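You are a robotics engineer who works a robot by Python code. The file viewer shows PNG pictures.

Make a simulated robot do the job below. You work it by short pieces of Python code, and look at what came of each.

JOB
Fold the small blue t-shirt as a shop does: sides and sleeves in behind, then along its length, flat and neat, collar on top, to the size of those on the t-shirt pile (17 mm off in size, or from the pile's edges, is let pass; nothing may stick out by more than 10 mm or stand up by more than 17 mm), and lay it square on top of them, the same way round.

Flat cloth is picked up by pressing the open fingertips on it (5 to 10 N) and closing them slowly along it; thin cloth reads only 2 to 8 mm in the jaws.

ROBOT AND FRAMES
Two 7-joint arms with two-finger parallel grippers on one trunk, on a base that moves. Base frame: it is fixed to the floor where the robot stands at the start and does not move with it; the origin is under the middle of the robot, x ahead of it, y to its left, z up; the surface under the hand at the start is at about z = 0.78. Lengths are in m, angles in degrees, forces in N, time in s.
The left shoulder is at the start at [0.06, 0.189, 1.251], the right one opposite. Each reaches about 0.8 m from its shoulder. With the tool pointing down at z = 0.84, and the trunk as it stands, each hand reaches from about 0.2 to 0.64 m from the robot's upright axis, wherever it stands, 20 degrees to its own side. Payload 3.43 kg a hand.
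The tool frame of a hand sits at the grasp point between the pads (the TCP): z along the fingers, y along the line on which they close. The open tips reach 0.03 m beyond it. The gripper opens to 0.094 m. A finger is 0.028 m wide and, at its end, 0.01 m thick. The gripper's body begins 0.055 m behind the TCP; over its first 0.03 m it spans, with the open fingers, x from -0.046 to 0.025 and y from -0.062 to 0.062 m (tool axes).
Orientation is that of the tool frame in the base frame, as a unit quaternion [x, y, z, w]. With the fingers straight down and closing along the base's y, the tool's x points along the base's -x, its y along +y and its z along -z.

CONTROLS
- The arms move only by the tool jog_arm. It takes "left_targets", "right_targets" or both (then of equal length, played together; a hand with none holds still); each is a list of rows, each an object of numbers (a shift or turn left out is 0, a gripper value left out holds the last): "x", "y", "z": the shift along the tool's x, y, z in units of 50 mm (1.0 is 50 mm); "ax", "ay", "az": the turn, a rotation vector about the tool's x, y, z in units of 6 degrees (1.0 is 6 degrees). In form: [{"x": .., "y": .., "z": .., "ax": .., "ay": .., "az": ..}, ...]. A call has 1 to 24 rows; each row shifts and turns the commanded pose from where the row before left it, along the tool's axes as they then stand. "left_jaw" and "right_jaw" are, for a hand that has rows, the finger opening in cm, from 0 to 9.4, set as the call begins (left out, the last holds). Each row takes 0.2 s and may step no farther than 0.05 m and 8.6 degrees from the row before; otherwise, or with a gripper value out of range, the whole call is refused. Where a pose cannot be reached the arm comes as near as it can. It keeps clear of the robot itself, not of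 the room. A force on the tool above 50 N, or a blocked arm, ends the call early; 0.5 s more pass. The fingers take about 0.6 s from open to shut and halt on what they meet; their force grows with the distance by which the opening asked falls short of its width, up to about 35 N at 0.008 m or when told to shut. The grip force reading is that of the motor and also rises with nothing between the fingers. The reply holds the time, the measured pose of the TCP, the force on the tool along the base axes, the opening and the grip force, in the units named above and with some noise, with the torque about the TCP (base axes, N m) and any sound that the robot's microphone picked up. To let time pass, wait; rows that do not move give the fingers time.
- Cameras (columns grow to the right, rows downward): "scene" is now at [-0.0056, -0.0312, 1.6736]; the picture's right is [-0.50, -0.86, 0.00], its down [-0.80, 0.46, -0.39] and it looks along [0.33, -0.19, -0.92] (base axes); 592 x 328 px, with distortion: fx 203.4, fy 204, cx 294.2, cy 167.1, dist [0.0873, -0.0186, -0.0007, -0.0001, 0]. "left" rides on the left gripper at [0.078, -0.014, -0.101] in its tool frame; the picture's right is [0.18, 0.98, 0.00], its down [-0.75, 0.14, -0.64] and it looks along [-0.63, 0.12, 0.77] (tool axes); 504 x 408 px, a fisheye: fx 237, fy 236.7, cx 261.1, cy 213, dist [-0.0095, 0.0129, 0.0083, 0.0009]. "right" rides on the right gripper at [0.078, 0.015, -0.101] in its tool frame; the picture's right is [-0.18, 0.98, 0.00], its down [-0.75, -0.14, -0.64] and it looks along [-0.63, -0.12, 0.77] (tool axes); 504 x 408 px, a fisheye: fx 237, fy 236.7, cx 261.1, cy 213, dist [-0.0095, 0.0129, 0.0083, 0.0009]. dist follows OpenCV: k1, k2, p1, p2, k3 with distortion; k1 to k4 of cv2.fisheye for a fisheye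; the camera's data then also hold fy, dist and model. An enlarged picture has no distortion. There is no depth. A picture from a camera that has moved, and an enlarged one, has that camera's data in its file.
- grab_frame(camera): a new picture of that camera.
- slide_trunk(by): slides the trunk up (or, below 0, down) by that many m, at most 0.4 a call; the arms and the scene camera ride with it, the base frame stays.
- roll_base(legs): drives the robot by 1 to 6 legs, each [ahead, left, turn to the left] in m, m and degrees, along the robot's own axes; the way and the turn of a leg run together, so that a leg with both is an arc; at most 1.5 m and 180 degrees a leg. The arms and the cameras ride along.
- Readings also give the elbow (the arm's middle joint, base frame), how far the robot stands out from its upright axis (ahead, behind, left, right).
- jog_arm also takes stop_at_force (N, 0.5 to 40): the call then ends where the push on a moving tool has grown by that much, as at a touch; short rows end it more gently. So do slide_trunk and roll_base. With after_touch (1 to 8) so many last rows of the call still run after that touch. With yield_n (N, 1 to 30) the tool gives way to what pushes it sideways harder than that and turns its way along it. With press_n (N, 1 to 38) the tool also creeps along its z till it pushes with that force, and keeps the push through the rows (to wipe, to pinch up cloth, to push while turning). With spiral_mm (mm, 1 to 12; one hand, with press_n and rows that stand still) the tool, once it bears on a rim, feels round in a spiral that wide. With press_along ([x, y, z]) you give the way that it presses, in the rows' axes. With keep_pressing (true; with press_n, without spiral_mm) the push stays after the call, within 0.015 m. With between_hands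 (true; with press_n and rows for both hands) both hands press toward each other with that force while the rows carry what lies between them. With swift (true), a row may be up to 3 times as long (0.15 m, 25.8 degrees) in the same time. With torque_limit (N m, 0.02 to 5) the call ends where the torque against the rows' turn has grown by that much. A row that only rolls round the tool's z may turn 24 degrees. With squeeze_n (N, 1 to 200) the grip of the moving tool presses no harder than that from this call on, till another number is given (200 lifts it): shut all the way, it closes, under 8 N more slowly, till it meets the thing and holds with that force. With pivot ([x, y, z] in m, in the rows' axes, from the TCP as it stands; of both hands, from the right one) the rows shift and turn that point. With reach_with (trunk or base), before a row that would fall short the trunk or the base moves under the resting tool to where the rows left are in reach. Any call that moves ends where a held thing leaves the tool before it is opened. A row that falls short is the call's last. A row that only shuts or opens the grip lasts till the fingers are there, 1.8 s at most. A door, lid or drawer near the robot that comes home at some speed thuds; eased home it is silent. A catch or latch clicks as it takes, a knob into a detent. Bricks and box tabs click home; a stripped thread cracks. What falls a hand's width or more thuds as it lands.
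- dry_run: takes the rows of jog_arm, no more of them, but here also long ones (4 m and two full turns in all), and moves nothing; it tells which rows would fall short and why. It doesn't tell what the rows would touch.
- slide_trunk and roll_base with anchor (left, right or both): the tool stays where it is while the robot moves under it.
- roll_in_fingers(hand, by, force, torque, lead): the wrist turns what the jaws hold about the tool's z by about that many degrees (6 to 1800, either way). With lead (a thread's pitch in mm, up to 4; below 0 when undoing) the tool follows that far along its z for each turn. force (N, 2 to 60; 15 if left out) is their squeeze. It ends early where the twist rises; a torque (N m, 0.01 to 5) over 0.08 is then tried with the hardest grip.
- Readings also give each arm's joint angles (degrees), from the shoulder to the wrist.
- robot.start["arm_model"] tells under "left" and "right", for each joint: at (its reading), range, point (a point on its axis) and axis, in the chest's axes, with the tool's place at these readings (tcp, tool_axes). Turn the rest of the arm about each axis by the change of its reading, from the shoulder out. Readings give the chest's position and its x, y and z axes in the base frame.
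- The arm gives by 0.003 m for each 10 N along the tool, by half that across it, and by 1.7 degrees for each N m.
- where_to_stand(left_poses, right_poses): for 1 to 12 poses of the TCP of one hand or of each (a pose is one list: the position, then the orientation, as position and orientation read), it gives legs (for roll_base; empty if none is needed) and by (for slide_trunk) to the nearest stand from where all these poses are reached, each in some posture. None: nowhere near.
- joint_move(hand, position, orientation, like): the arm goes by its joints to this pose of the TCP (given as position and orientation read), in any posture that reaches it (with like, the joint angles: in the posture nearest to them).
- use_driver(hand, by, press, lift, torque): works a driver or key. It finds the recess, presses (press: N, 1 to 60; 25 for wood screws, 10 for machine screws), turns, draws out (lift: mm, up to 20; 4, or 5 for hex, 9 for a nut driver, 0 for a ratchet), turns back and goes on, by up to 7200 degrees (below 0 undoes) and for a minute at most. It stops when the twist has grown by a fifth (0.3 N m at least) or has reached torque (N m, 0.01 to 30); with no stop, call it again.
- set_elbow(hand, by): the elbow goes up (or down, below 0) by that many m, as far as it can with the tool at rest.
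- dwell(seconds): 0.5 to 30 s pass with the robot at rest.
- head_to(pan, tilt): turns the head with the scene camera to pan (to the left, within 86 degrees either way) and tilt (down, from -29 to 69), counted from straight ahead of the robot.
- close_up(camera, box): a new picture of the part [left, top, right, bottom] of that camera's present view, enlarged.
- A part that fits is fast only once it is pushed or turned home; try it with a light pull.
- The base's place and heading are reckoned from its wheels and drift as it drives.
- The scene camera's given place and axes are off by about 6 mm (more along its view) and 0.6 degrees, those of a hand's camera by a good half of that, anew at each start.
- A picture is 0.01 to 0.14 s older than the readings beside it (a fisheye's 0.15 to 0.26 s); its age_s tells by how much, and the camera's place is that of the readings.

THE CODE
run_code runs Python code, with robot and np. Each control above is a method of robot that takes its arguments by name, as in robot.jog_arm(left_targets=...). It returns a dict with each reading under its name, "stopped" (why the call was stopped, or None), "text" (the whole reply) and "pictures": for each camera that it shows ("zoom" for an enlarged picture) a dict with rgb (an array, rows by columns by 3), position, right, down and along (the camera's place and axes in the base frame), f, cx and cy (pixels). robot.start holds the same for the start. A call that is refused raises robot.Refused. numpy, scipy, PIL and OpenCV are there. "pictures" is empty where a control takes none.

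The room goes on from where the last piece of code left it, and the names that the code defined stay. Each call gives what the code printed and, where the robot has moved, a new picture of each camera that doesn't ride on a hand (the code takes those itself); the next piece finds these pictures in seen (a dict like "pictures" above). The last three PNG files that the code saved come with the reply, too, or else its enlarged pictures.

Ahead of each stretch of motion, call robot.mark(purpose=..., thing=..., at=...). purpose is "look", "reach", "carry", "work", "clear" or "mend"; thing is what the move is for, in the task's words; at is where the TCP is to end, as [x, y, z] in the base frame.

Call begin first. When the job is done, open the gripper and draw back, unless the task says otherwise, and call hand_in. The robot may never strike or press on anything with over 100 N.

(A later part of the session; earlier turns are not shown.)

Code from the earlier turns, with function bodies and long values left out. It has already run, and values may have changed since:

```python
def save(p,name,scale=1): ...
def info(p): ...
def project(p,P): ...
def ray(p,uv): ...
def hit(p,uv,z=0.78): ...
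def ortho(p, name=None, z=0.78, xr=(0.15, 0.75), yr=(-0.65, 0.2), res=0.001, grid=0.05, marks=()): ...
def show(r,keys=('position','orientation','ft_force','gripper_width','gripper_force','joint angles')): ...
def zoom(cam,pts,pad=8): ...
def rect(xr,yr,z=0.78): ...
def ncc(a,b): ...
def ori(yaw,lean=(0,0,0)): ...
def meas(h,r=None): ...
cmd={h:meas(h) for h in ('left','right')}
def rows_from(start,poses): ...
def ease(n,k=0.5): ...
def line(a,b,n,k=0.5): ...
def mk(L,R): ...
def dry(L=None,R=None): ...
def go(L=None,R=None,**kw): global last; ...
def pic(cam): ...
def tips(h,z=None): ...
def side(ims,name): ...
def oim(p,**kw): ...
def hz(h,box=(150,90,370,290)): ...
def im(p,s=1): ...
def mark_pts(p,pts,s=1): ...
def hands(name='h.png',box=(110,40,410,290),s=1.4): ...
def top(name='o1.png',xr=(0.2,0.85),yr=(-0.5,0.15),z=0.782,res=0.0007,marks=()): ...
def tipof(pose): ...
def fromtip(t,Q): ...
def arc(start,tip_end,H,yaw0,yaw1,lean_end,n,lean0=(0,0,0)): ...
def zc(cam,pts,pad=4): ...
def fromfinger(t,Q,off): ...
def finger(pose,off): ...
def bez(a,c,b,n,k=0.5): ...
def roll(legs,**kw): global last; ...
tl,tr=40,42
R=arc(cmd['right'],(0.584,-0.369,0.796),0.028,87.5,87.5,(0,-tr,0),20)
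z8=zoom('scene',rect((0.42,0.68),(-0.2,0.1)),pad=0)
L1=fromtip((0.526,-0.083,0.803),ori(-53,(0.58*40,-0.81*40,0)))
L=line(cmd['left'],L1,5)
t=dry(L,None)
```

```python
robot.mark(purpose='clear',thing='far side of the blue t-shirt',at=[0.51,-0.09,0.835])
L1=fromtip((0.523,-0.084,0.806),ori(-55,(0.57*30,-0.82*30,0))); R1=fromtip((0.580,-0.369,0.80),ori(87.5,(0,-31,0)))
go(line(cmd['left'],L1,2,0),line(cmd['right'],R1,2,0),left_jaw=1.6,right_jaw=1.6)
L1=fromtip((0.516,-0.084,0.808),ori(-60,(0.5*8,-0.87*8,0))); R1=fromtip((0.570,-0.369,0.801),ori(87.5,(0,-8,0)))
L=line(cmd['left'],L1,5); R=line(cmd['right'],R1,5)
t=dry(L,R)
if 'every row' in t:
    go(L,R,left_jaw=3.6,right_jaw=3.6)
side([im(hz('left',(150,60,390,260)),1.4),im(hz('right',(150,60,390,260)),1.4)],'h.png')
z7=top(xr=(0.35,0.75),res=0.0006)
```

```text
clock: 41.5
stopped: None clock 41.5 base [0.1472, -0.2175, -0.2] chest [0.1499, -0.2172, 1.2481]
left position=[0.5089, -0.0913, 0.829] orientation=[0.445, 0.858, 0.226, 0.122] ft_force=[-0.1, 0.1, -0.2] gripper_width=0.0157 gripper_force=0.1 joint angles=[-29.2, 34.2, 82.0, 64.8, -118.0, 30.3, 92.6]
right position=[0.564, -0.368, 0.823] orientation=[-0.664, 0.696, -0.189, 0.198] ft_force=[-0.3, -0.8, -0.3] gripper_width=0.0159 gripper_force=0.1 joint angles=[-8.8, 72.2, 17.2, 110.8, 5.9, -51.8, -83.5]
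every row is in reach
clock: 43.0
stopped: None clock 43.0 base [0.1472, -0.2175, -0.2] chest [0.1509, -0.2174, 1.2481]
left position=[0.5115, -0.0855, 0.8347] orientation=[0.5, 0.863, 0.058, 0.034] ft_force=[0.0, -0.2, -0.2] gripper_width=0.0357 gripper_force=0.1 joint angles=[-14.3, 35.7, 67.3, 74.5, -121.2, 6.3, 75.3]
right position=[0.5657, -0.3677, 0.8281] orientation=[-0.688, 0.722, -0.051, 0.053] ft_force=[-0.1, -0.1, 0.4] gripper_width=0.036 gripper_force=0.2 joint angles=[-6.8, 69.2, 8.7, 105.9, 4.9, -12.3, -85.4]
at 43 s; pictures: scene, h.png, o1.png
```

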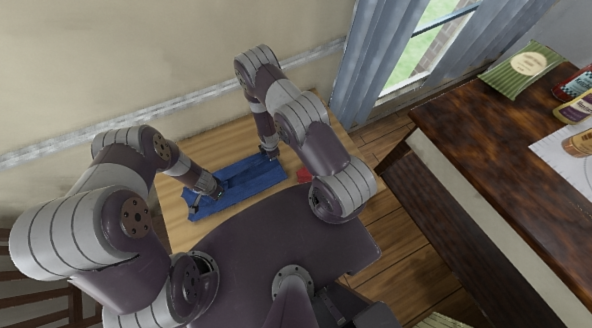

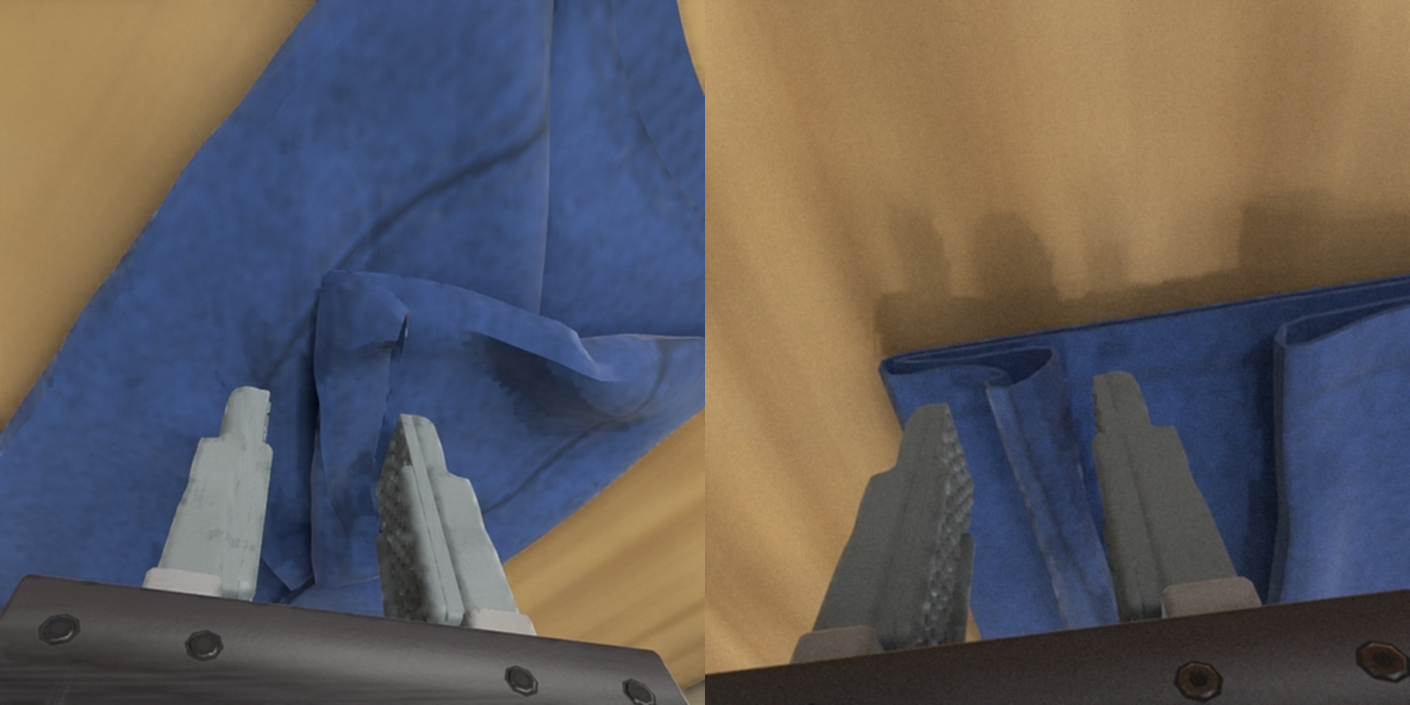

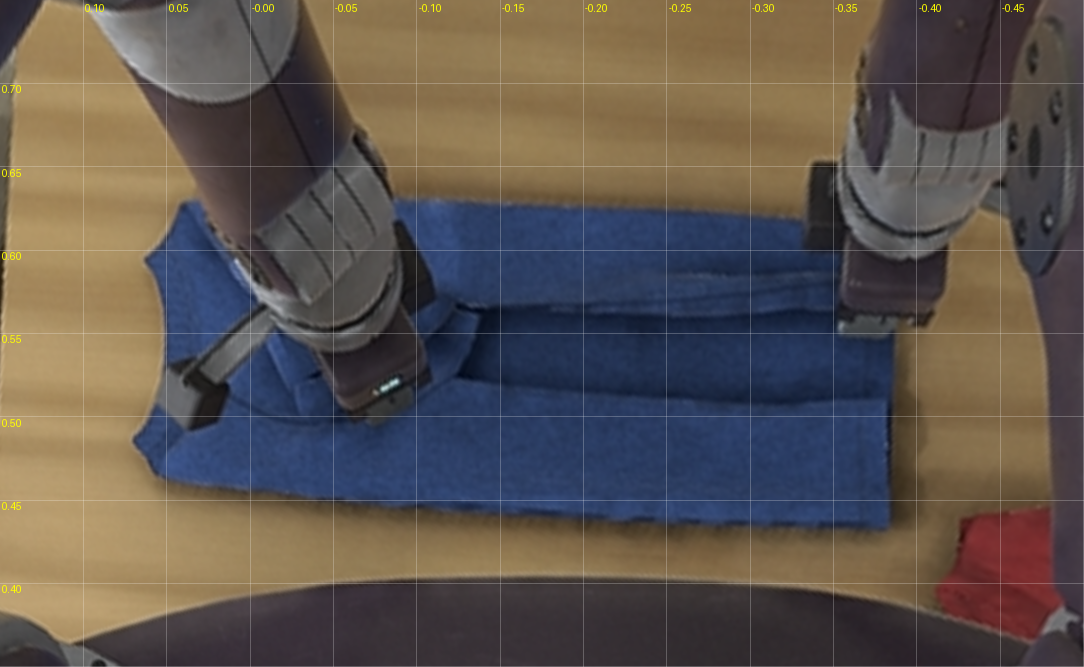

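```python
fl=finger(cmd['left'],0.023); fr=finger(cmd['right'],-0.023); print(fl,fr)
dl=np.array([-0.96,-0.28,0]); axl=np.array([-0.5,0.866,0])
L=[];R=[]
for s,z,t in [(-0.003,0.805,-4),(-0.003,0.799,1),(0.003,0.797,5),(0.012,0.7965,8),(0.022,0.7965,10),(0.032,0.7965,11),(0.042,0.7965,12),(0.052,0.7965,12),(0.06,0.798,12),(0.065,0.805,12)]:
    p=fl+dl*s; p[2]=z; L.append(fromfinger(p,ori(-60,axl*t),0.023))
for s,z,t in [(0.0,0.799,-4),(0.001,0.7945,1),(0.007,0.7925,6),(0.016,0.792,10),(0.026,0.7915,13),(0.036,0.7915,14),(0.046,0.7915,14),(0.056,0.7915,14),(0.064,0.793,14),(0.069,0.80,14)]:
    p=fr+np.array([-1,0.05,0])*s; p[2]=z; R.append(fromfinger(p,ori(87.5,(0,t,0)),-0.023))
t=dry(L,R)
if 'every row' in t:
    robot.mark(purpose='work',thing='smooth the far flap of the blue t-shirt',at=L[-1][0].round(3).tolist())
    go(L,R)
    side([im(hz('left',(170,50,430,260)),1.4),im(hz('right',(110,50,370,260)),1.4)],'h.png')
    z7=top(xr=(0.35,0.75),res=0.0006)
```

```text
[ 0.53572318 -0.0726123   0.81121193] [ 0.59275449 -0.37000325  0.80419793]
every row is in reach
clock: 45.3
stopped: None clock 45.3 base [0.1472, -0.2175, -0.2] chest [0.1499, -0.2173, 1.2482]
left position=[0.4571, -0.0981, 0.8358] orientation=[0.498, 0.861, -0.092, -0.05] ft_force=[0.5, 0.0, -0.1] gripper_width=0.0357 gripper_force=0.1 joint angles=[-9.6, 51.4, 39.6, 95.1, -110.5, -8.3, 59.5]
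right position=[0.5075, -0.3647, 0.8322] orientation=[-0.686, 0.718, 0.081, -0.083] ft_force=[0.3, 0.0, 0.1] gripper_width=0.036 gripper_force=0.0 joint angles=[-6.8, 70.6, 6.4, 102.9, 7.0, 13.3, -87.6]
at 45 s; pictures: scene, h.png, o1.png
```

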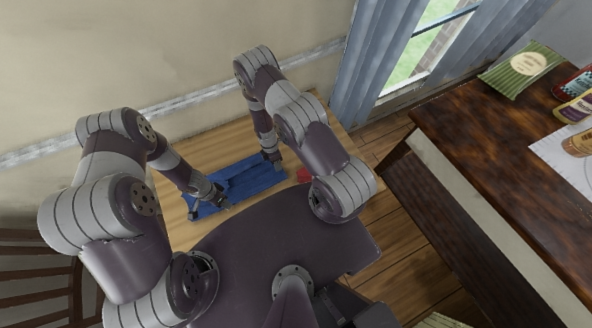

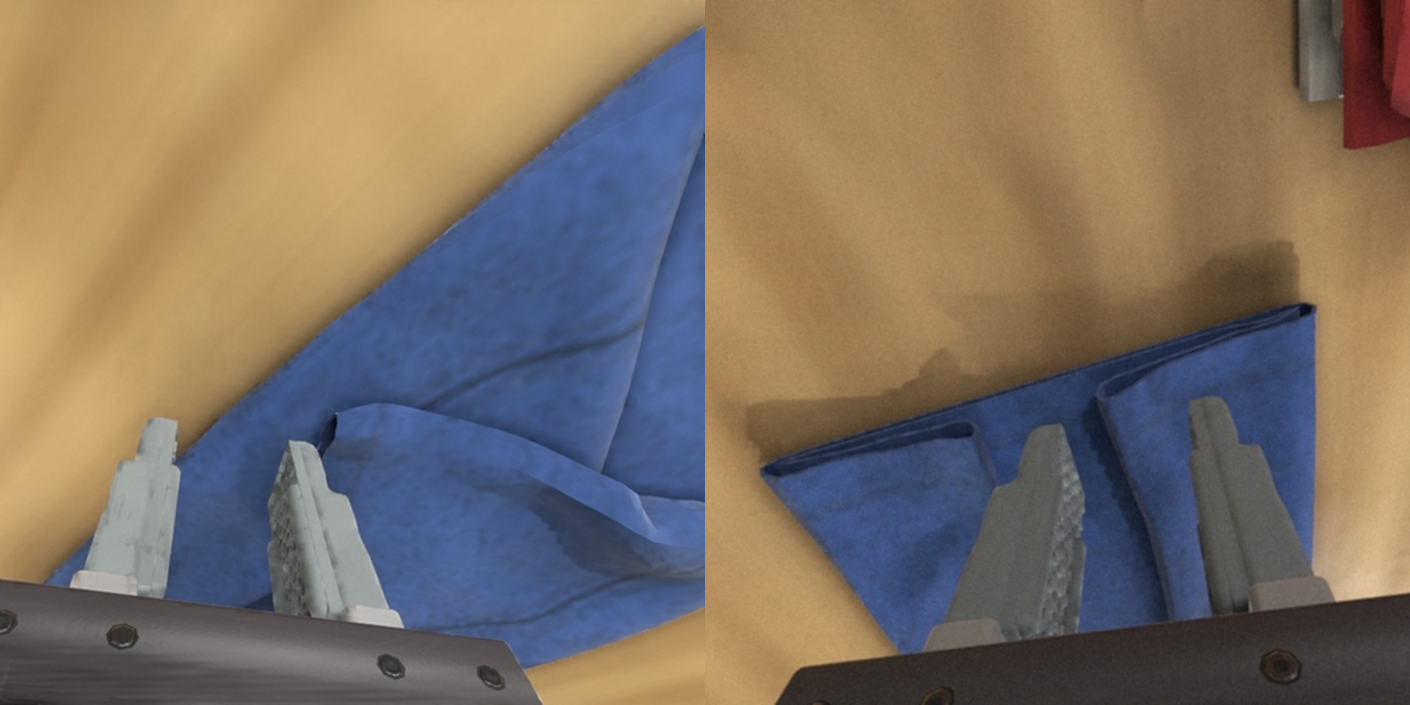

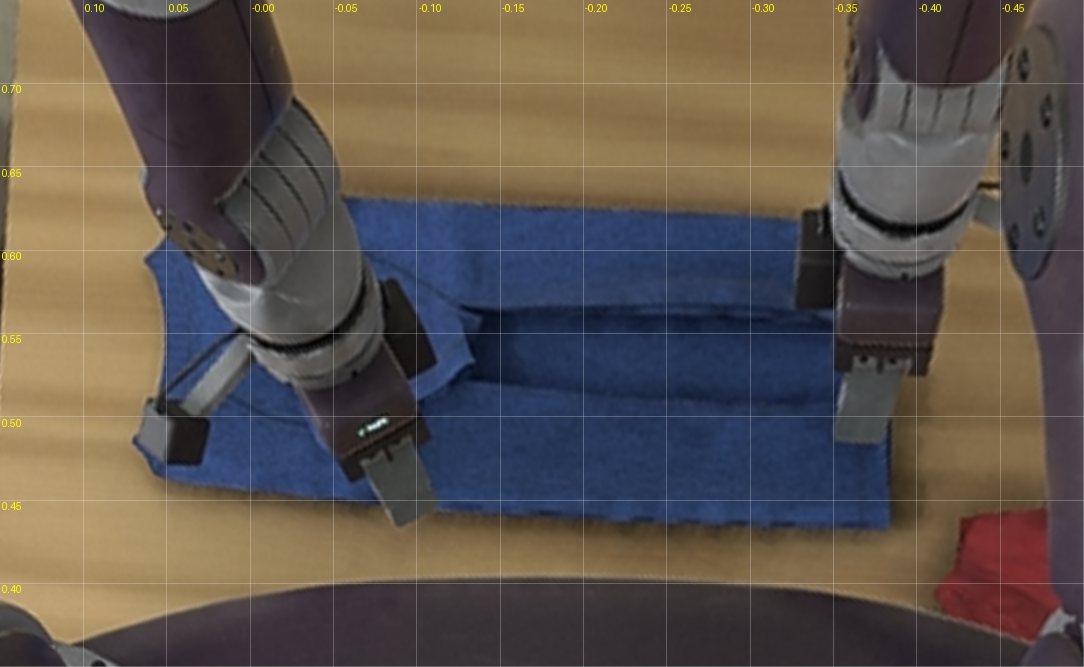

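```python
z8=zoom('scene',rect((0.45,0.64),(-0.38,-0.1)),pad=0); save(z8,'s.png',2)
side([im(hz('left',(300,100,504,300)),1.4),im(hz('right',(200,130,360,260)),1.4)],'h.png')
```

```text
at 45 s; pictures: s.png, h.png
```

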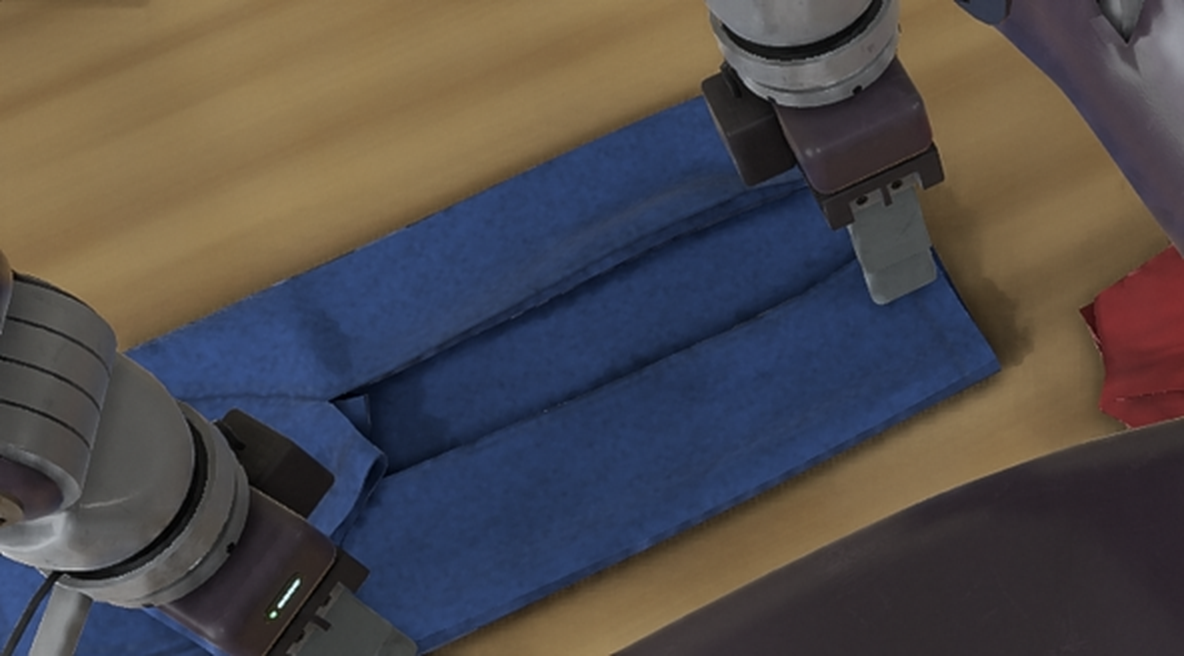

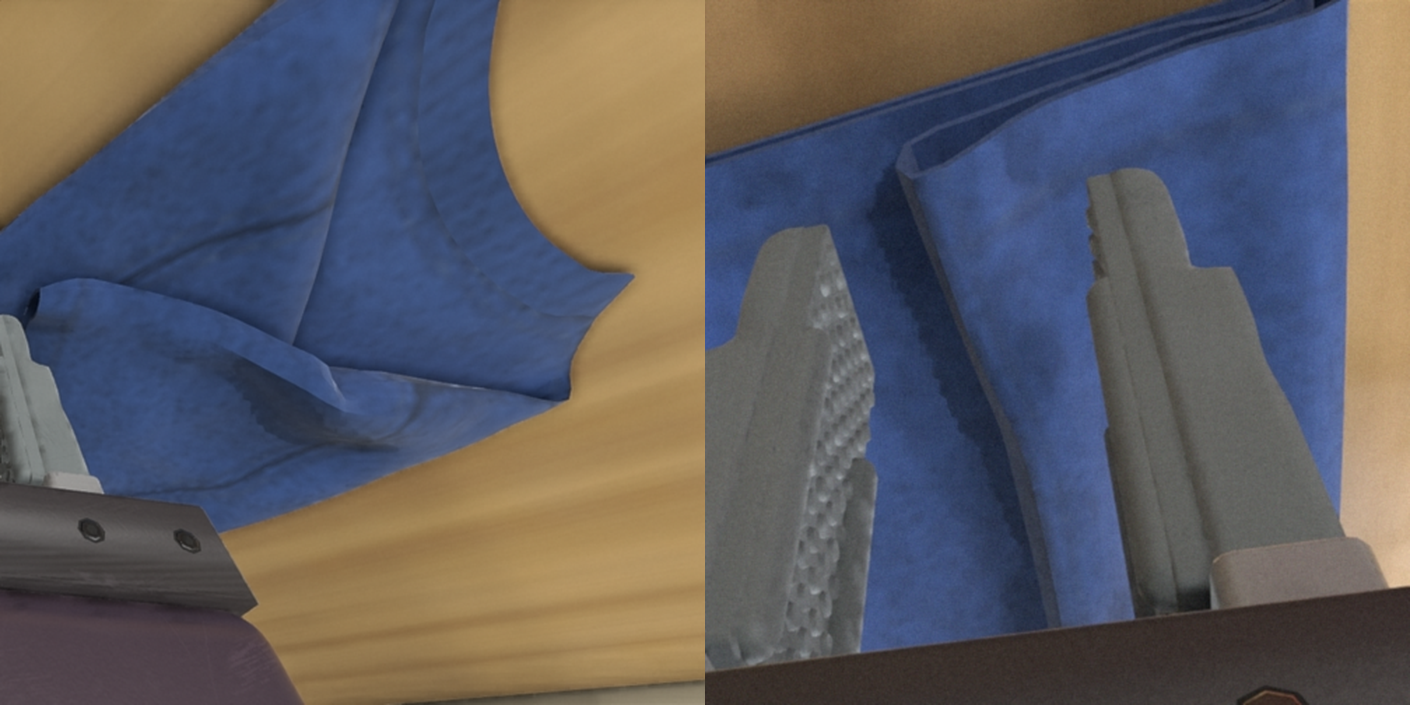

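```python
lp=zc('left',rect((0.45,0.65),(-0.07,0.08),0.79))
side([oim(lp,z=0.80,xr=(0.43,0.67),yr=(-0.10,0.10),res=0.0004,grid=0.02),oim(lp,z=0.785,xr=(0.43,0.67),yr=(-0.10,0.10),res=0.0004,grid=0.02)],'o.png')
def seq(start,wps,n=4):
    out=[];a=start
    for b in wps: out+=line(a,b,n,0); a=b
    return out
for yl in (-165,-172,-183):
    L=seq(cmd['left'],[(np.array([0.56,-0.03,0.84]),ori(-146)),(np.array([0.612,0.025,0.84]),ori(yl)),(np.array([0.612,0.025,0.813]),ori(yl))],4)
    R=seq(cmd['right'],[(np.array([0.50,-0.22,0.85]),ori(60)),(np.array([0.482,0.035,0.85]),ori(-3)),(np.array([0.482,0.035,0.813]),ori(-3))],4)
    print(yl); dry(L,R)
```

```text
-165
left hand would fall short: row 5, 6, 7, 8, 9, 10, 11, 12 (row 5: joint 5 at its end (1 is at the shoulder); short by 0.008 m and 2.0 degrees; another posture of the arm reaches the last pose; with reach_with the robot looks for a place from which the rows are in reach)
-172
left hand would fall short: row 5, 6, 7, 8, 9, 10, 11, 12 (row 5: joint 5 at its end (1 is at the shoulder); short by 0.008 m and 2.0 degrees; no clear posture reaches the last pose from here; it does with the base 0.1 m ahead and 0.0 to the left; it does with the tool turned by [15.0, 2.0, 0.0] degrees about the base axes; with reach_with the robot looks for a place from which the rows are in reach)
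-183
left hand would fall short: row 5, 6, 7, 8, 9, 10, 11, 12 (row 5: joint 5 at its end (1 is at the shoulder); short by 0.008 m and 3.0 degrees; another posture of the arm reaches the last pose; with reach_with the robot looks for a place from which the rows are in reach)
at 45 s; pictures: scene, o.png
```

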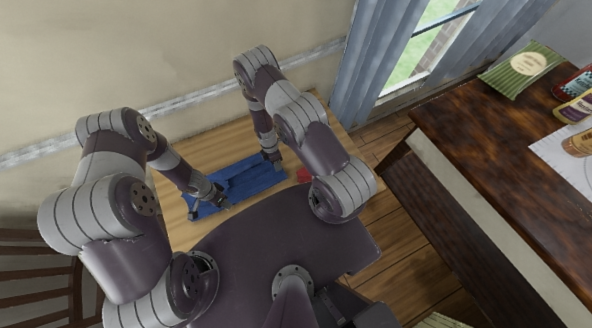

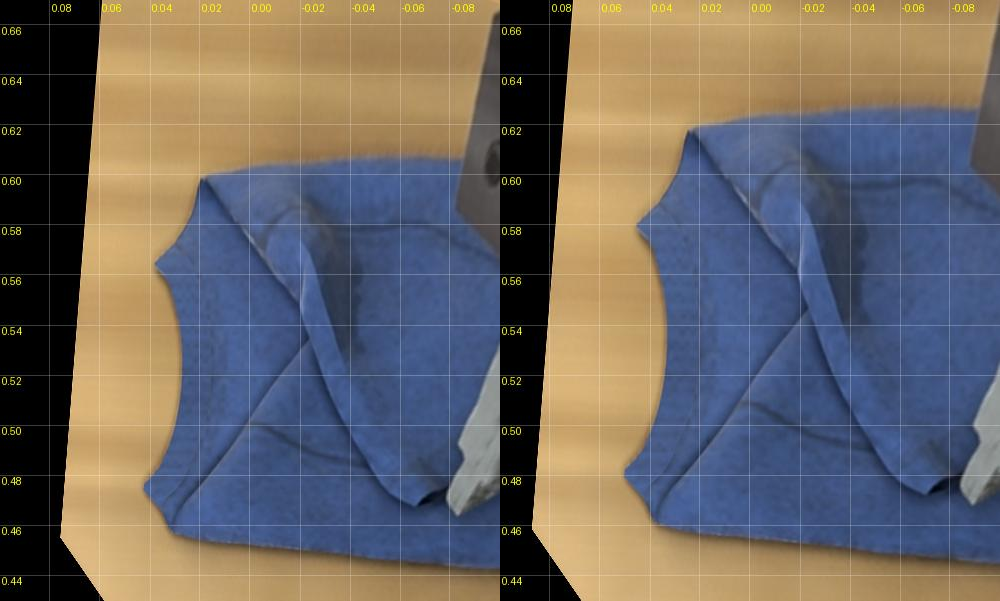

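```python
sL=(np.array([0.553,-0.008,0.84]),ori(-93))
L=seq(cmd['left'],[(np.array([0.468,-0.09,0.855]),ori(-68,(0,-5,0)))],3)+line((np.array([0.468,-0.09,0.855]),ori(-68,(0,-5,0))),sL,6,0.3)
sR=fromfinger((0.594,-0.28,0.812),ori(87.5,(0,2,0)),-0.023)
R=bez(cmd['right'],(0.52,-0.34,0.87),sR,9)
farL=line(sL,(np.array([0.612,0.025,0.82]),ori(-162)),6)
t=dry(L+farL,R+[R[-1]]*6)
```

```text
left hand would fall short: row 11, 12, 13, 14, 15 (row 11: joint 5 at its end (1 is at the shoulder); short by 0.003 m and 2.0 degrees; another posture of the arm reaches the last pose; with reach_with the robot looks for a place from which the rows are in reach)
at 45 s; pictures: scene
```

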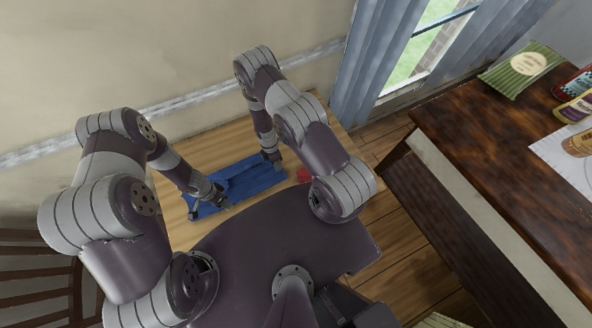

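```python
def dq(L=None,R=None): return robot.dry_run(**mk(L,R))['text']
for ln in [(0,-10,0),(0,-16,0),(6,0,0),(10,0,0),(8,-8,0),(8,6,0),(12,8,0),(-8,-10,0)]:
    mid=(np.array([0.485,-0.07,0.855]),ori(-72,ln))
    n1=4
    L=line(cmd['left'],mid,n1,0)+line(mid,sL,6,0.3)
    t=dq(L+farL,None); print(ln,t[:150])
```

```text
(0, -10, 0) left hand would fall short: row 12, 13, 14, 15, 16 (row 12: joint 5 at its end (1 is at the shoulder); short by 0.004 m and 3.0 degrees; another postu
(0, -16, 0) left hand would fall short: row 12, 13, 14, 15, 16 (row 12: joint 5 at its end (1 is at the shoulder); short by 0.003 m and 2.0 degrees; another postu
(6, 0, 0) left hand would fall short: row 13, 14, 15, 16 (row 13: joint 5 at its end (1 is at the shoulder); short by 0.014 m and 12.0 degrees; another posture 
(10, 0, 0) every row is in reach
(8, -8, 0) every row is in reach
(8, 6, 0) left hand would fall short: row 12, 13, 14, 15, 16 (row 12: joint 5 at its end (1 is at the shoulder); short by 0.003 m and 2.0 degrees; another postu
(12, 8, 0) left hand would fall short: row 12, 13, 14, 15, 16 (row 12: joint 5 at its end (1 is at the shoulder); short by 0.004 m and 3.0 degrees; another postu
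(-8, -10, 0) left hand would fall short: row 12, 13, 14, 15, 16 (row 12: joint 5 at its end (1 is at the shoulder); short by 0.004 m and 3.0 degrees; another postu
at 45 s; pictures: scene
```

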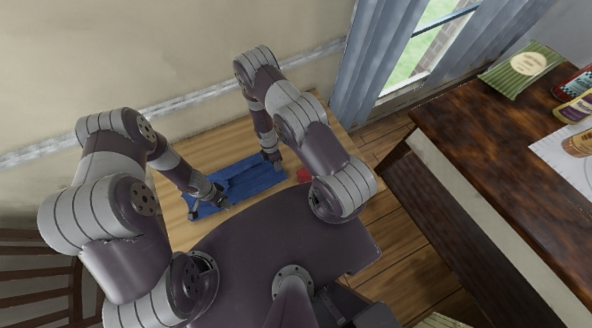

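```python
mid=(np.array([0.485,-0.07,0.86]),ori(-72,(11,-3,0)))
L=line(cmd['left'],mid,4,0)+line(mid,sL,6,0.3)
R=bez(cmd['right'],(0.52,-0.34,0.87),sR,10)
t=dq(L+farL,R+[R[-1]]*6); print(t)
if 'every row' in t:
    robot.mark(purpose='reach',thing='flaps of the blue t-shirt, to smooth them',at=sL[0].round(3).tolist())
    go(L,R)
    side([im(hz('left',(100,40,420,260)),1.4),im(hz('right',(170,70,410,260)),1.4)],'h.png')
    lp=zc('left',rect((0.44,0.65),(-0.08,0.08),0.79))
    side([oim(lp,z=0.788,xr=(0.43,0.67),yr=(-0.10,0.10),res=0.0004,grid=0.02,marks=[(0.553+s*d,-0.008+e) for s in (-1,1) for d in (0.035,0.045) for e in (-0.014,0.014)])],'o.png')
```

```text
left hand would fall short: row 12, 13, 14, 15, 16 (row 12: joint 5 at its end (1 is at the shoulder); short by 0.003 m and 2.0 degrees; another posture of the arm reaches the last pose; with reach_with the robot looks for a place from which the rows are in reach)
at 45 s; pictures: scene
```

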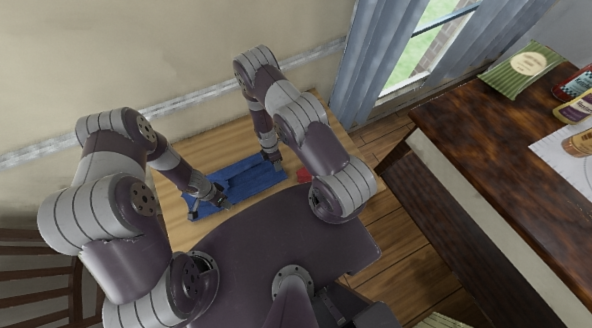

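```python
for pos,n1 in [((0.465,-0.09,0.856),4),((0.485,-0.07,0.856),4)]:
    print(pos,n1)
    for lx in (6,9,12,15):
        row=[]
        for ly in (-12,-8,-4,0,4):
            mid=(np.array(pos),ori(-68,(lx,ly,0)))
            try:
                t=dq(line(cmd['left'],mid,n1,0)+line(mid,sL,6,0.3)+farL,None); row.append('ok' if 'every row' in t else '--')
            except robot.Refused as e: row.append('RF')
        print(lx,row)
```

```text
(0.465, -0.09, 0.856) 4
6 ['ok', 'ok', 'ok', '--', 'ok']
9 ['ok', 'ok', 'ok', 'ok', 'ok']
12 ['ok', 'ok', 'ok', '--', '--']
15 ['ok', '--', '--', 'ok', '--']
(0.485, -0.07, 0.856) 4
6 ['ok', 'ok', '--', '--', '--']
9 ['ok', 'ok', 'ok', 'ok', '--']
12 ['ok', 'ok', '--', '--', '--']
15 ['--', '--', '--', '--', '--']
at 45 s; pictures: scene
```

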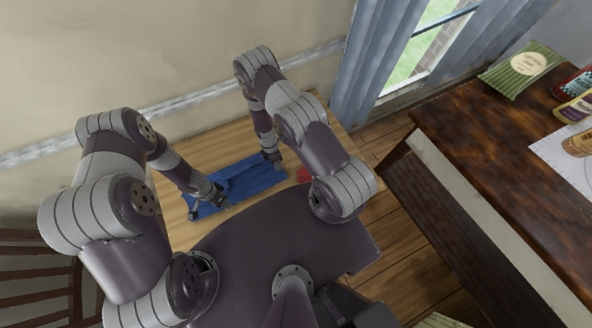

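```python
mid=(np.array([0.467,-0.088,0.856]),ori(-68,(9,-8,0)))
L=line(cmd['left'],mid,4,0)+line(mid,sL,6,0.3)
R=bez(cmd['right'],(0.52,-0.34,0.87),sR,10)
t=dq(L+farL,R+[R[-1]]*6); print(t)
if 'every row' in t:
    robot.mark(purpose='reach',thing='flaps of the blue t-shirt, to smooth them',at=sL[0].round(3).tolist())
    go(L,R)
    side([im(hz('left',(100,40,420,260)),1.4),im(hz('right',(170,70,410,260)),1.4)],'h.png')
    lp=zc('left',rect((0.44,0.65),(-0.08,0.08),0.79))
    side([oim(lp,z=0.788,xr=(0.43,0.67),yr=(-0.10,0.10),res=0.0004,grid=0.02,marks=[(0.553+s*d,-0.008+e) for s in (-1,1) for d in (0.035,0.045) for e in (-0.014,0.014)])],'o.png')
```

```text
every row is in reach
clock: 48.6
stopped: None clock 48.6 base [0.1472, -0.2175, -0.2] chest [0.1508, -0.2164, 1.2481]
left position=[0.5523, -0.0065, 0.836] orientation=[0.726, 0.688, -0.003, 0.0] ft_force=[-0.5, -0.1, -0.1] gripper_width=0.0357 gripper_force=0.1 joint angles=[3.7, 67.2, 9.5, 103.3, -118.7, -0.3, 21.9]
right position=[0.5721, -0.2786, 0.8402] orientation=[-0.69, 0.723, 0.011, -0.011] ft_force=[-0.4, -0.5, 0.0] gripper_width=0.036 gripper_force=0.0 joint angles=[-19.0, 71.1, 3.6, 96.2, 3.7, 10.6, -71.9]
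at 49 s; pictures: scene, h.png, o.png
```

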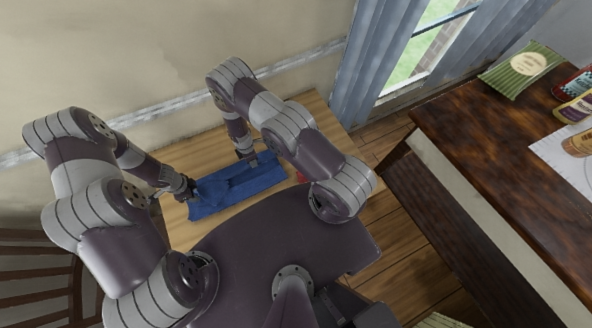

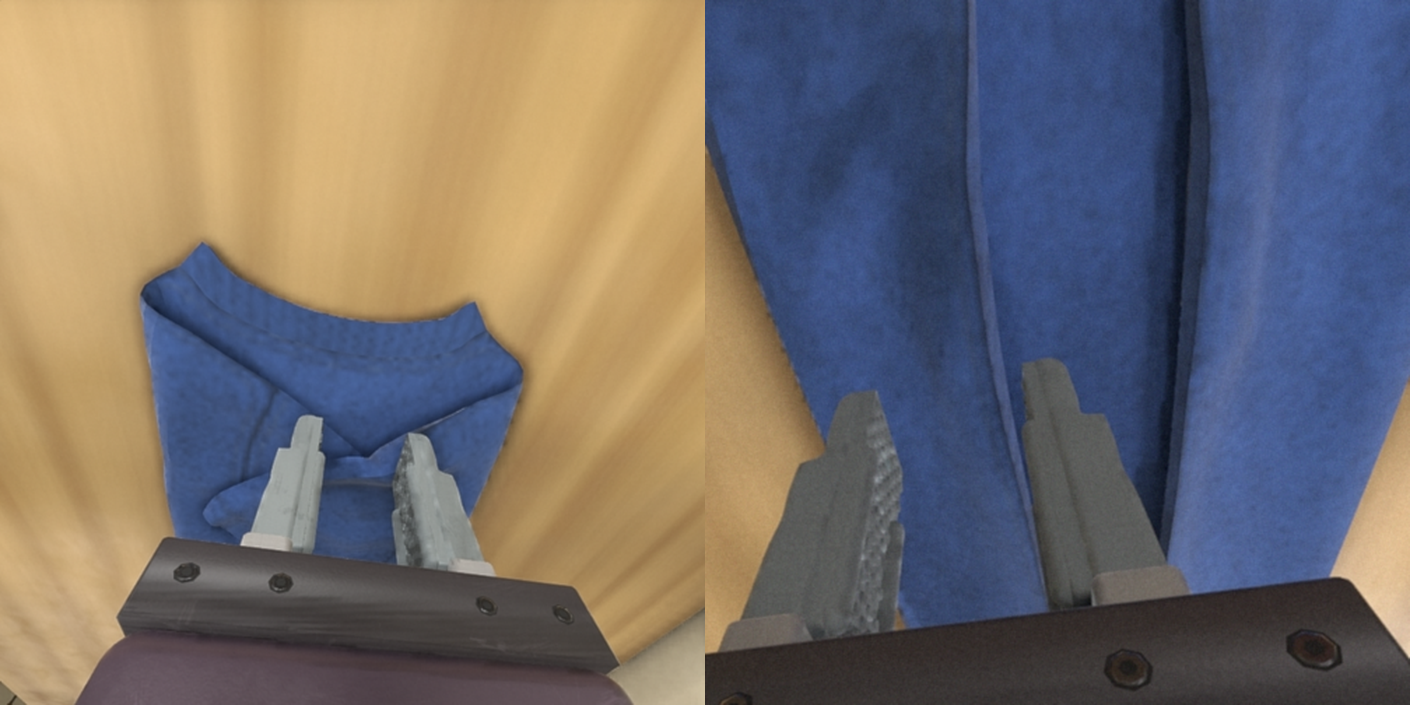

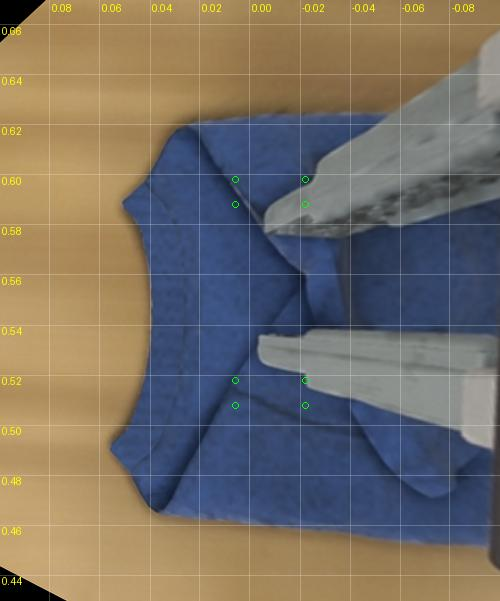

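```python
fr=finger(cmd['right'],-0.023)
R=[]
for s,z,t in [(0.0,0.804,3),(0.001,0.796,5),(0.006,0.7922,8),(0.015,0.7912,11),(0.025,0.7908,13),(0.035,0.7905,14),(0.045,0.7905,14),(0.055,0.7905,14),(0.062,0.793,14),(0.067,0.805,13)]:
    p=fr+np.array([-1,0.35,0])*s; p[2]=z; R.append(fromfinger(p,ori(87.5,(0,t,0)),-0.023))
pL=(np.array([0.554,-0.0125,0.826]),ori(-93))
L=[cmd['left']]*3+line(cmd['left'],pL,7)
robot.mark(purpose='work',thing='smooth the flaps of the blue t-shirt',at=[0.554,-0.0125,0.814])
go(L,R,left_jaw=6.2)
go([cmd['left']]*6,None,press_n=4)
side([im(hz('left',(100,40,420,260)),1.4),im(hz('right',(110,70,390,260)),1.4)],'h.png')
z7=top(xr=(0.35,0.75),res=0.0006)
```

```text
clock: 51.3
stopped: None clock 51.3 base [0.1472, -0.2175, -0.2] chest [0.1509, -0.2163, 1.2481]
left position=[0.553, -0.0109, 0.822] orientation=[0.726, 0.688, -0.004, 0.0] ft_force=[0.1, -0.5, -0.1] gripper_width=0.0618 gripper_force=0.0 joint angles=[3.0, 68.5, 11.8, 99.7, -118.0, -0.3, 21.9]
right position=[0.5116, -0.2544, 0.8365] orientation=[-0.686, 0.719, 0.077, -0.079] ft_force=[-0.2, 0.0, 0.4] gripper_width=0.036 gripper_force=0.1 joint angles=[-23.5, 71.1, 5.7, 96.7, 16.0, 18.7, -79.5]
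clock: 52.8
stopped: None clock 52.8 base [0.1472, -0.2175, -0.2] chest [0.1508, -0.2163, 1.2481]
left position=[0.5533, -0.0109, 0.8147] orientation=[0.726, 0.688, -0.004, 0.0] ft_force=[-0.1, -0.1, 0.6] gripper_width=0.0618 gripper_force=0.1 joint angles=[3.0, 69.3, 13.0, 97.8, -117.8, -0.3, 21.7]
right position=[0.5114, -0.2544, 0.8364] orientation=[-0.686, 0.719, 0.078, -0.08] ft_force=[-0.3, 0.1, 0.5] gripper_width=0.036 gripper_force=0.1 joint angles=[-23.5, 71.1, 5.7, 96.7, 16.0, 18.8, -79.5]
at 53 s; pictures: scene, h.png, o1.png
```

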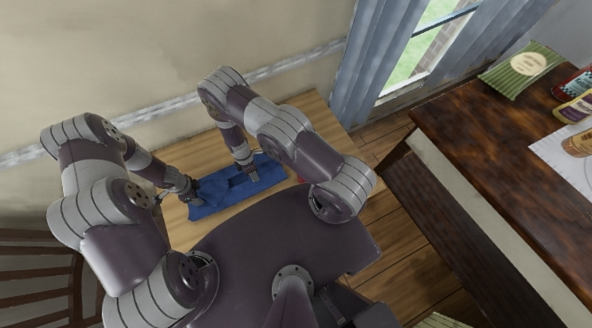

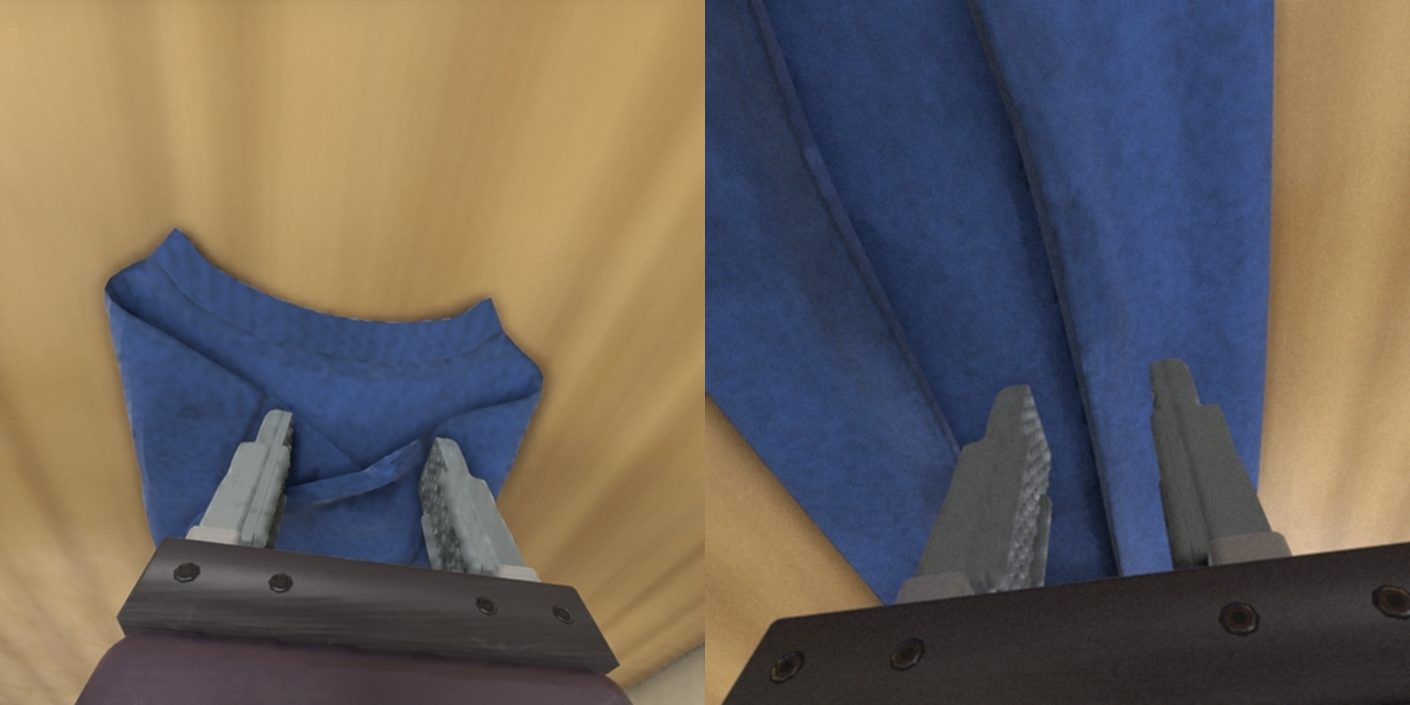

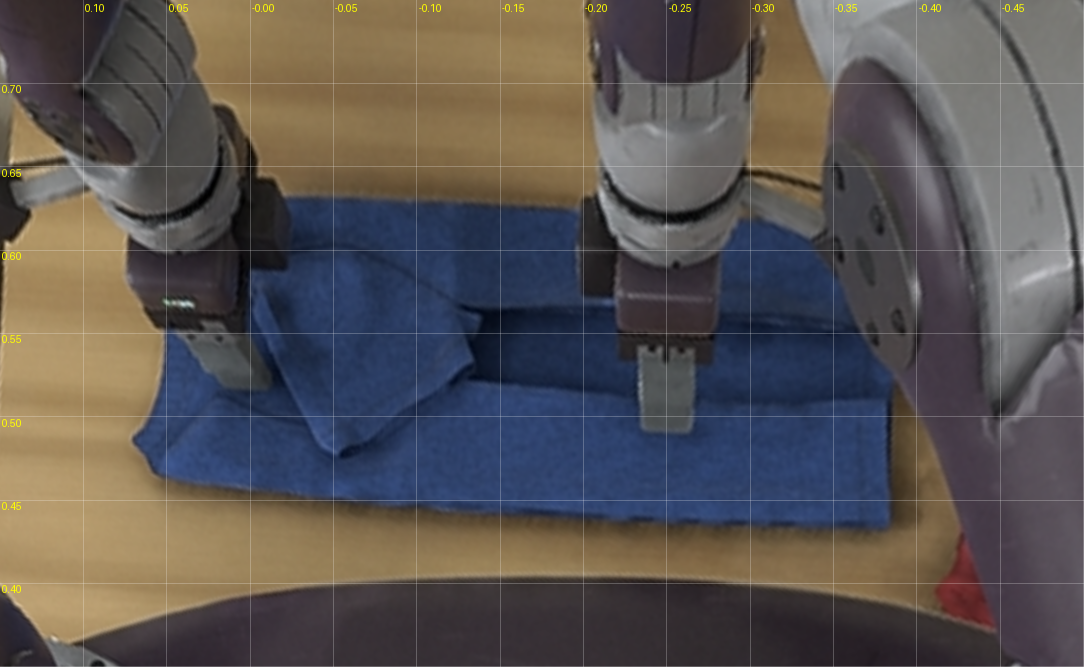

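```python
go([cmd['left']]*3,None,press_n=4)
go([cmd['left']]*4,None,press_n=3.5,left_jaw=9.4,squeeze_n=7)
side([im(hz('left',(80,40,440,260)),2)],'h.png')
z7=top(xr=(0.35,0.75),res=0.0006)
lp=zc('left',rect((0.44,0.65),(-0.08,0.08),0.79))
side([oim(lp,z=0.786,xr=(0.43,0.67),yr=(-0.10,0.10),res=0.0004,grid=0.02)],'o.png')
```

```text
clock: 53.7
stopped: None clock 53.7 base [0.1472, -0.2175, -0.2] chest [0.1504, -0.2163, 1.2482]
left position=[0.5535, -0.0113, 0.8129] orientation=[0.726, 0.688, -0.003, 0.0] ft_force=[-0.1, 1.1, 3.9] gripper_width=0.0618 gripper_force=0.0 joint angles=[2.9, 69.4, 13.6, 97.1, -117.6, -0.3, 21.7]
right position=[0.5113, -0.2544, 0.8365] orientation=[-0.686, 0.719, 0.077, -0.08] ft_force=[-0.2, 0.0, 0.7] gripper_width=0.036 gripper_force=0.2 joint angles=[-23.5, 71.1, 5.7, 96.7, 16.0, 18.8, -79.5]
clock: 54.9
stopped: None clock 54.9 base [0.1472, -0.2175, -0.2] chest [0.1506, -0.2165, 1.2481]
left position=[0.5538, -0.0108, 0.813] orientation=[0.726, 0.688, -0.003, 0.0] ft_force=[-0.2, -1.2, 3.0] gripper_width=0.0934 gripper_force=0.0 joint angles=[3.0, 68.9, 14.5, 96.6, -117.6, -0.3, 21.5]
right position=[0.5115, -0.2546, 0.8363] orientation=[-0.686, 0.719, 0.078, -0.08] ft_force=[-0.4, 0.1, 0.5] gripper_width=0.036 gripper_force=0.1 joint angles=[-23.5, 71.1, 5.7, 96.6, 15.9, 18.8, -79.5]
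at 55 s; pictures: scene, h.png, o1.png, o.png
```

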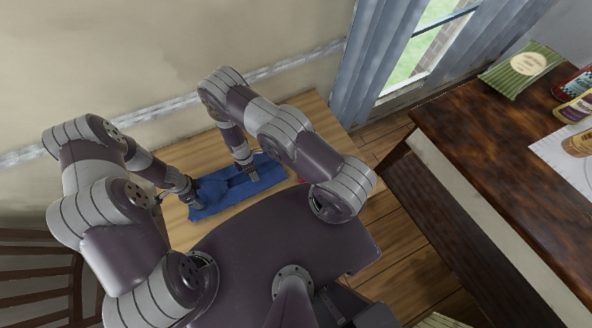

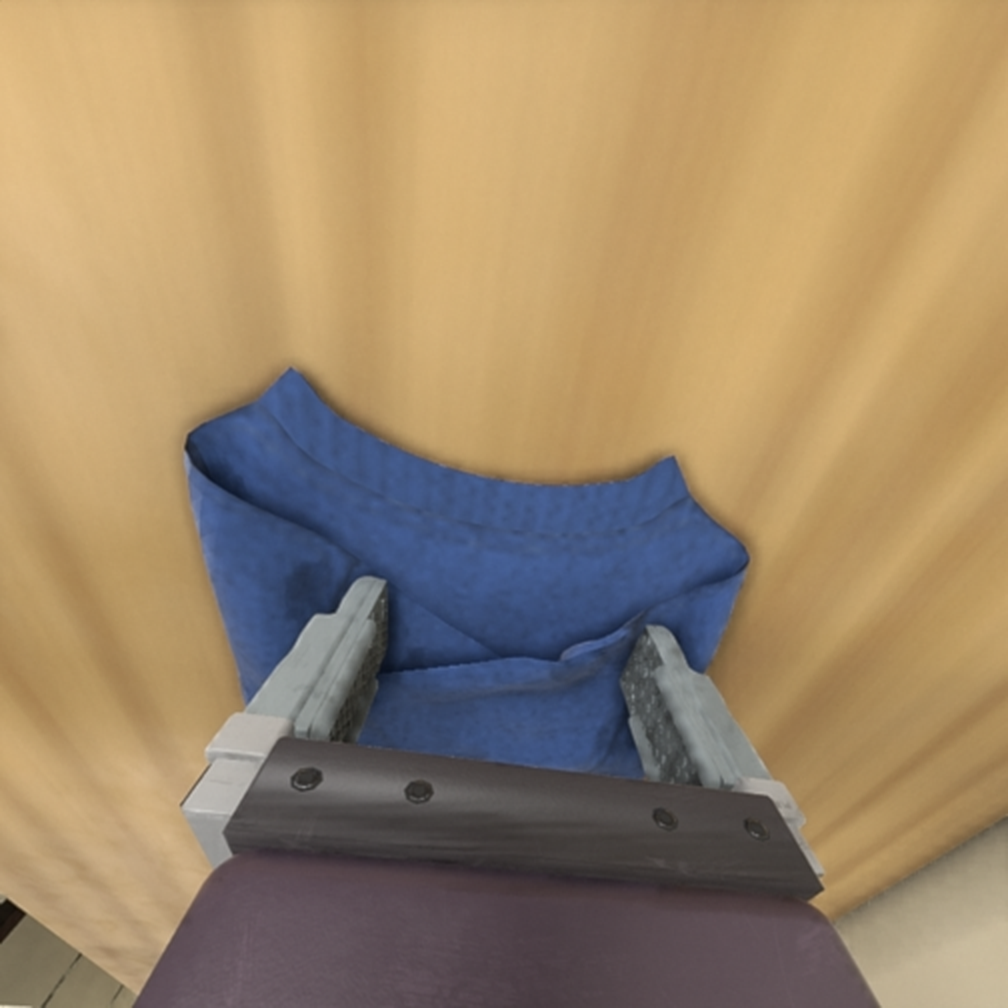

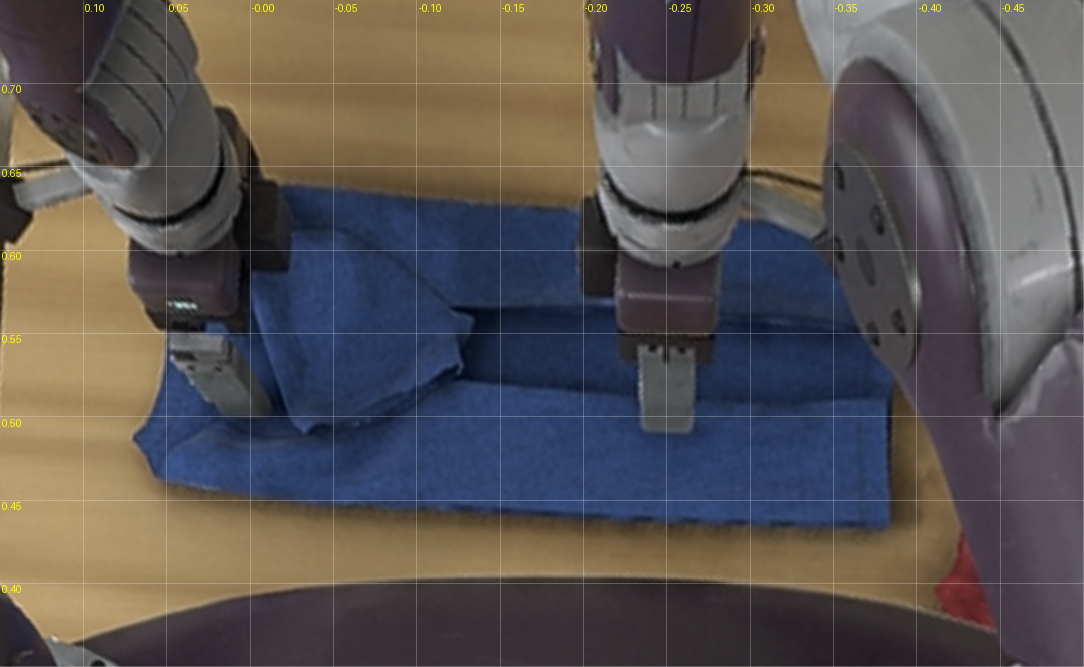

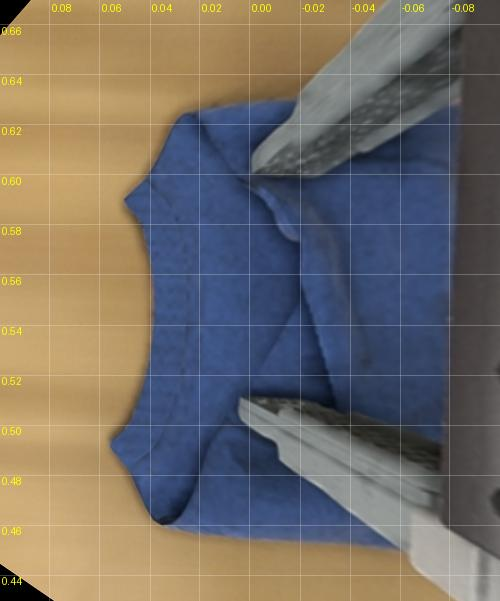

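```python
def tp(t,yaw,lean=(0,0,0)): return fromtip(t,ori(yaw,lean))
def sh(p,d): return (p[0]+np.asarray(d,float),p[1])
for lyL,lyR in [(-6.5,-6),(-8,-6),(-8,-8)]:
    hovL=tp((0.608,0.011,0.815),-183,(0,lyL,0)); hovR=tp((0.481,0.018,0.815),-3,(0,lyR,0))
    upL=sh(cmd['left'],(0.005,0,0.025))
    L=line(cmd['left'],upL,1,0)+line(upL,hovL,5,0); R=line(cmd['right'],hovR,6,0)
    pl,pr=sh(hovL,(0,0,-0.031)),sh(hovR,(0,0,-0.031)); L+=[pl]; R+=[pr]
    print(lyL,lyR,'grip:',dq(L,R)[:260])
    m1L=tp((0.603,-0.10,0.84),-183,(20,lyL,0)); m1R=tp((0.476,-0.093,0.84),-3,(20,lyR,0))
    L+=line(pl,m1L,4,0); R+=line(pr,m1R,4,0)
    eL=tp((0.589,-0.345+0.133,0.805),-183,(35,0,0)); eR=tp((0.462,-0.338+0.133,0.805),-3,(35,lyR,0))
    L+=line(m1L,eL,4,0); R+=line(m1R,eR,4,0)
    sl=tp((0.586,-0.40+0.133,0.80),-183,(-10,0,0)); sr=tp((0.459,-0.393+0.133,0.80),-3,(-10,0,0))
    L+=line(eL,sl,4,0); R+=line(eR,sr,4,0)
    print('fold:',dq(L,R)[:400])
```

```text
-6.5 -6 grip: every row is in reach
fold: left hand would fall short: row 8, 9, 15 (row 8: the arm would meet the other arm; short by 0.024 m and 4.0 degrees; no clear posture reaches the last pose from here; it does with the base -0.071 m ahead and -0.071 to the left; it does with the tool turned by [-15.0, 1.0, 0.0] degrees about the base axes; with reach_with the robot looks for a place from which the rows are in reach)
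right hand woul
-8 -6 grip: every row is in reach
fold: left hand would fall short: row 8, 9, 15 (row 8: the arm would meet the other arm; short by 0.017 m and 2.0 degrees; no clear posture reaches the last pose from here; it does with the base -0.071 m ahead and -0.071 to the left; it does with the tool turned by [-15.0, 1.0, 0.0] degrees about the base axes; with reach_with the robot looks for a place from which the rows are in reach)
right hand woul
-8 -8 grip: every row is in reach
fold: left hand would fall short: row 8, 9, 15 (row 8: the arm would meet the other arm; short by 0.021 m and 3.0 degrees; no clear posture reaches the last pose from here; it does with the base -0.071 m ahead and -0.071 to the left; it does with the tool turned by [-15.0, 1.0, 0.0] degrees about the base axes; with reach_with the robot looks for a place from which the rows are in reach)
right hand woul
at 55 s; pictures: scene
```

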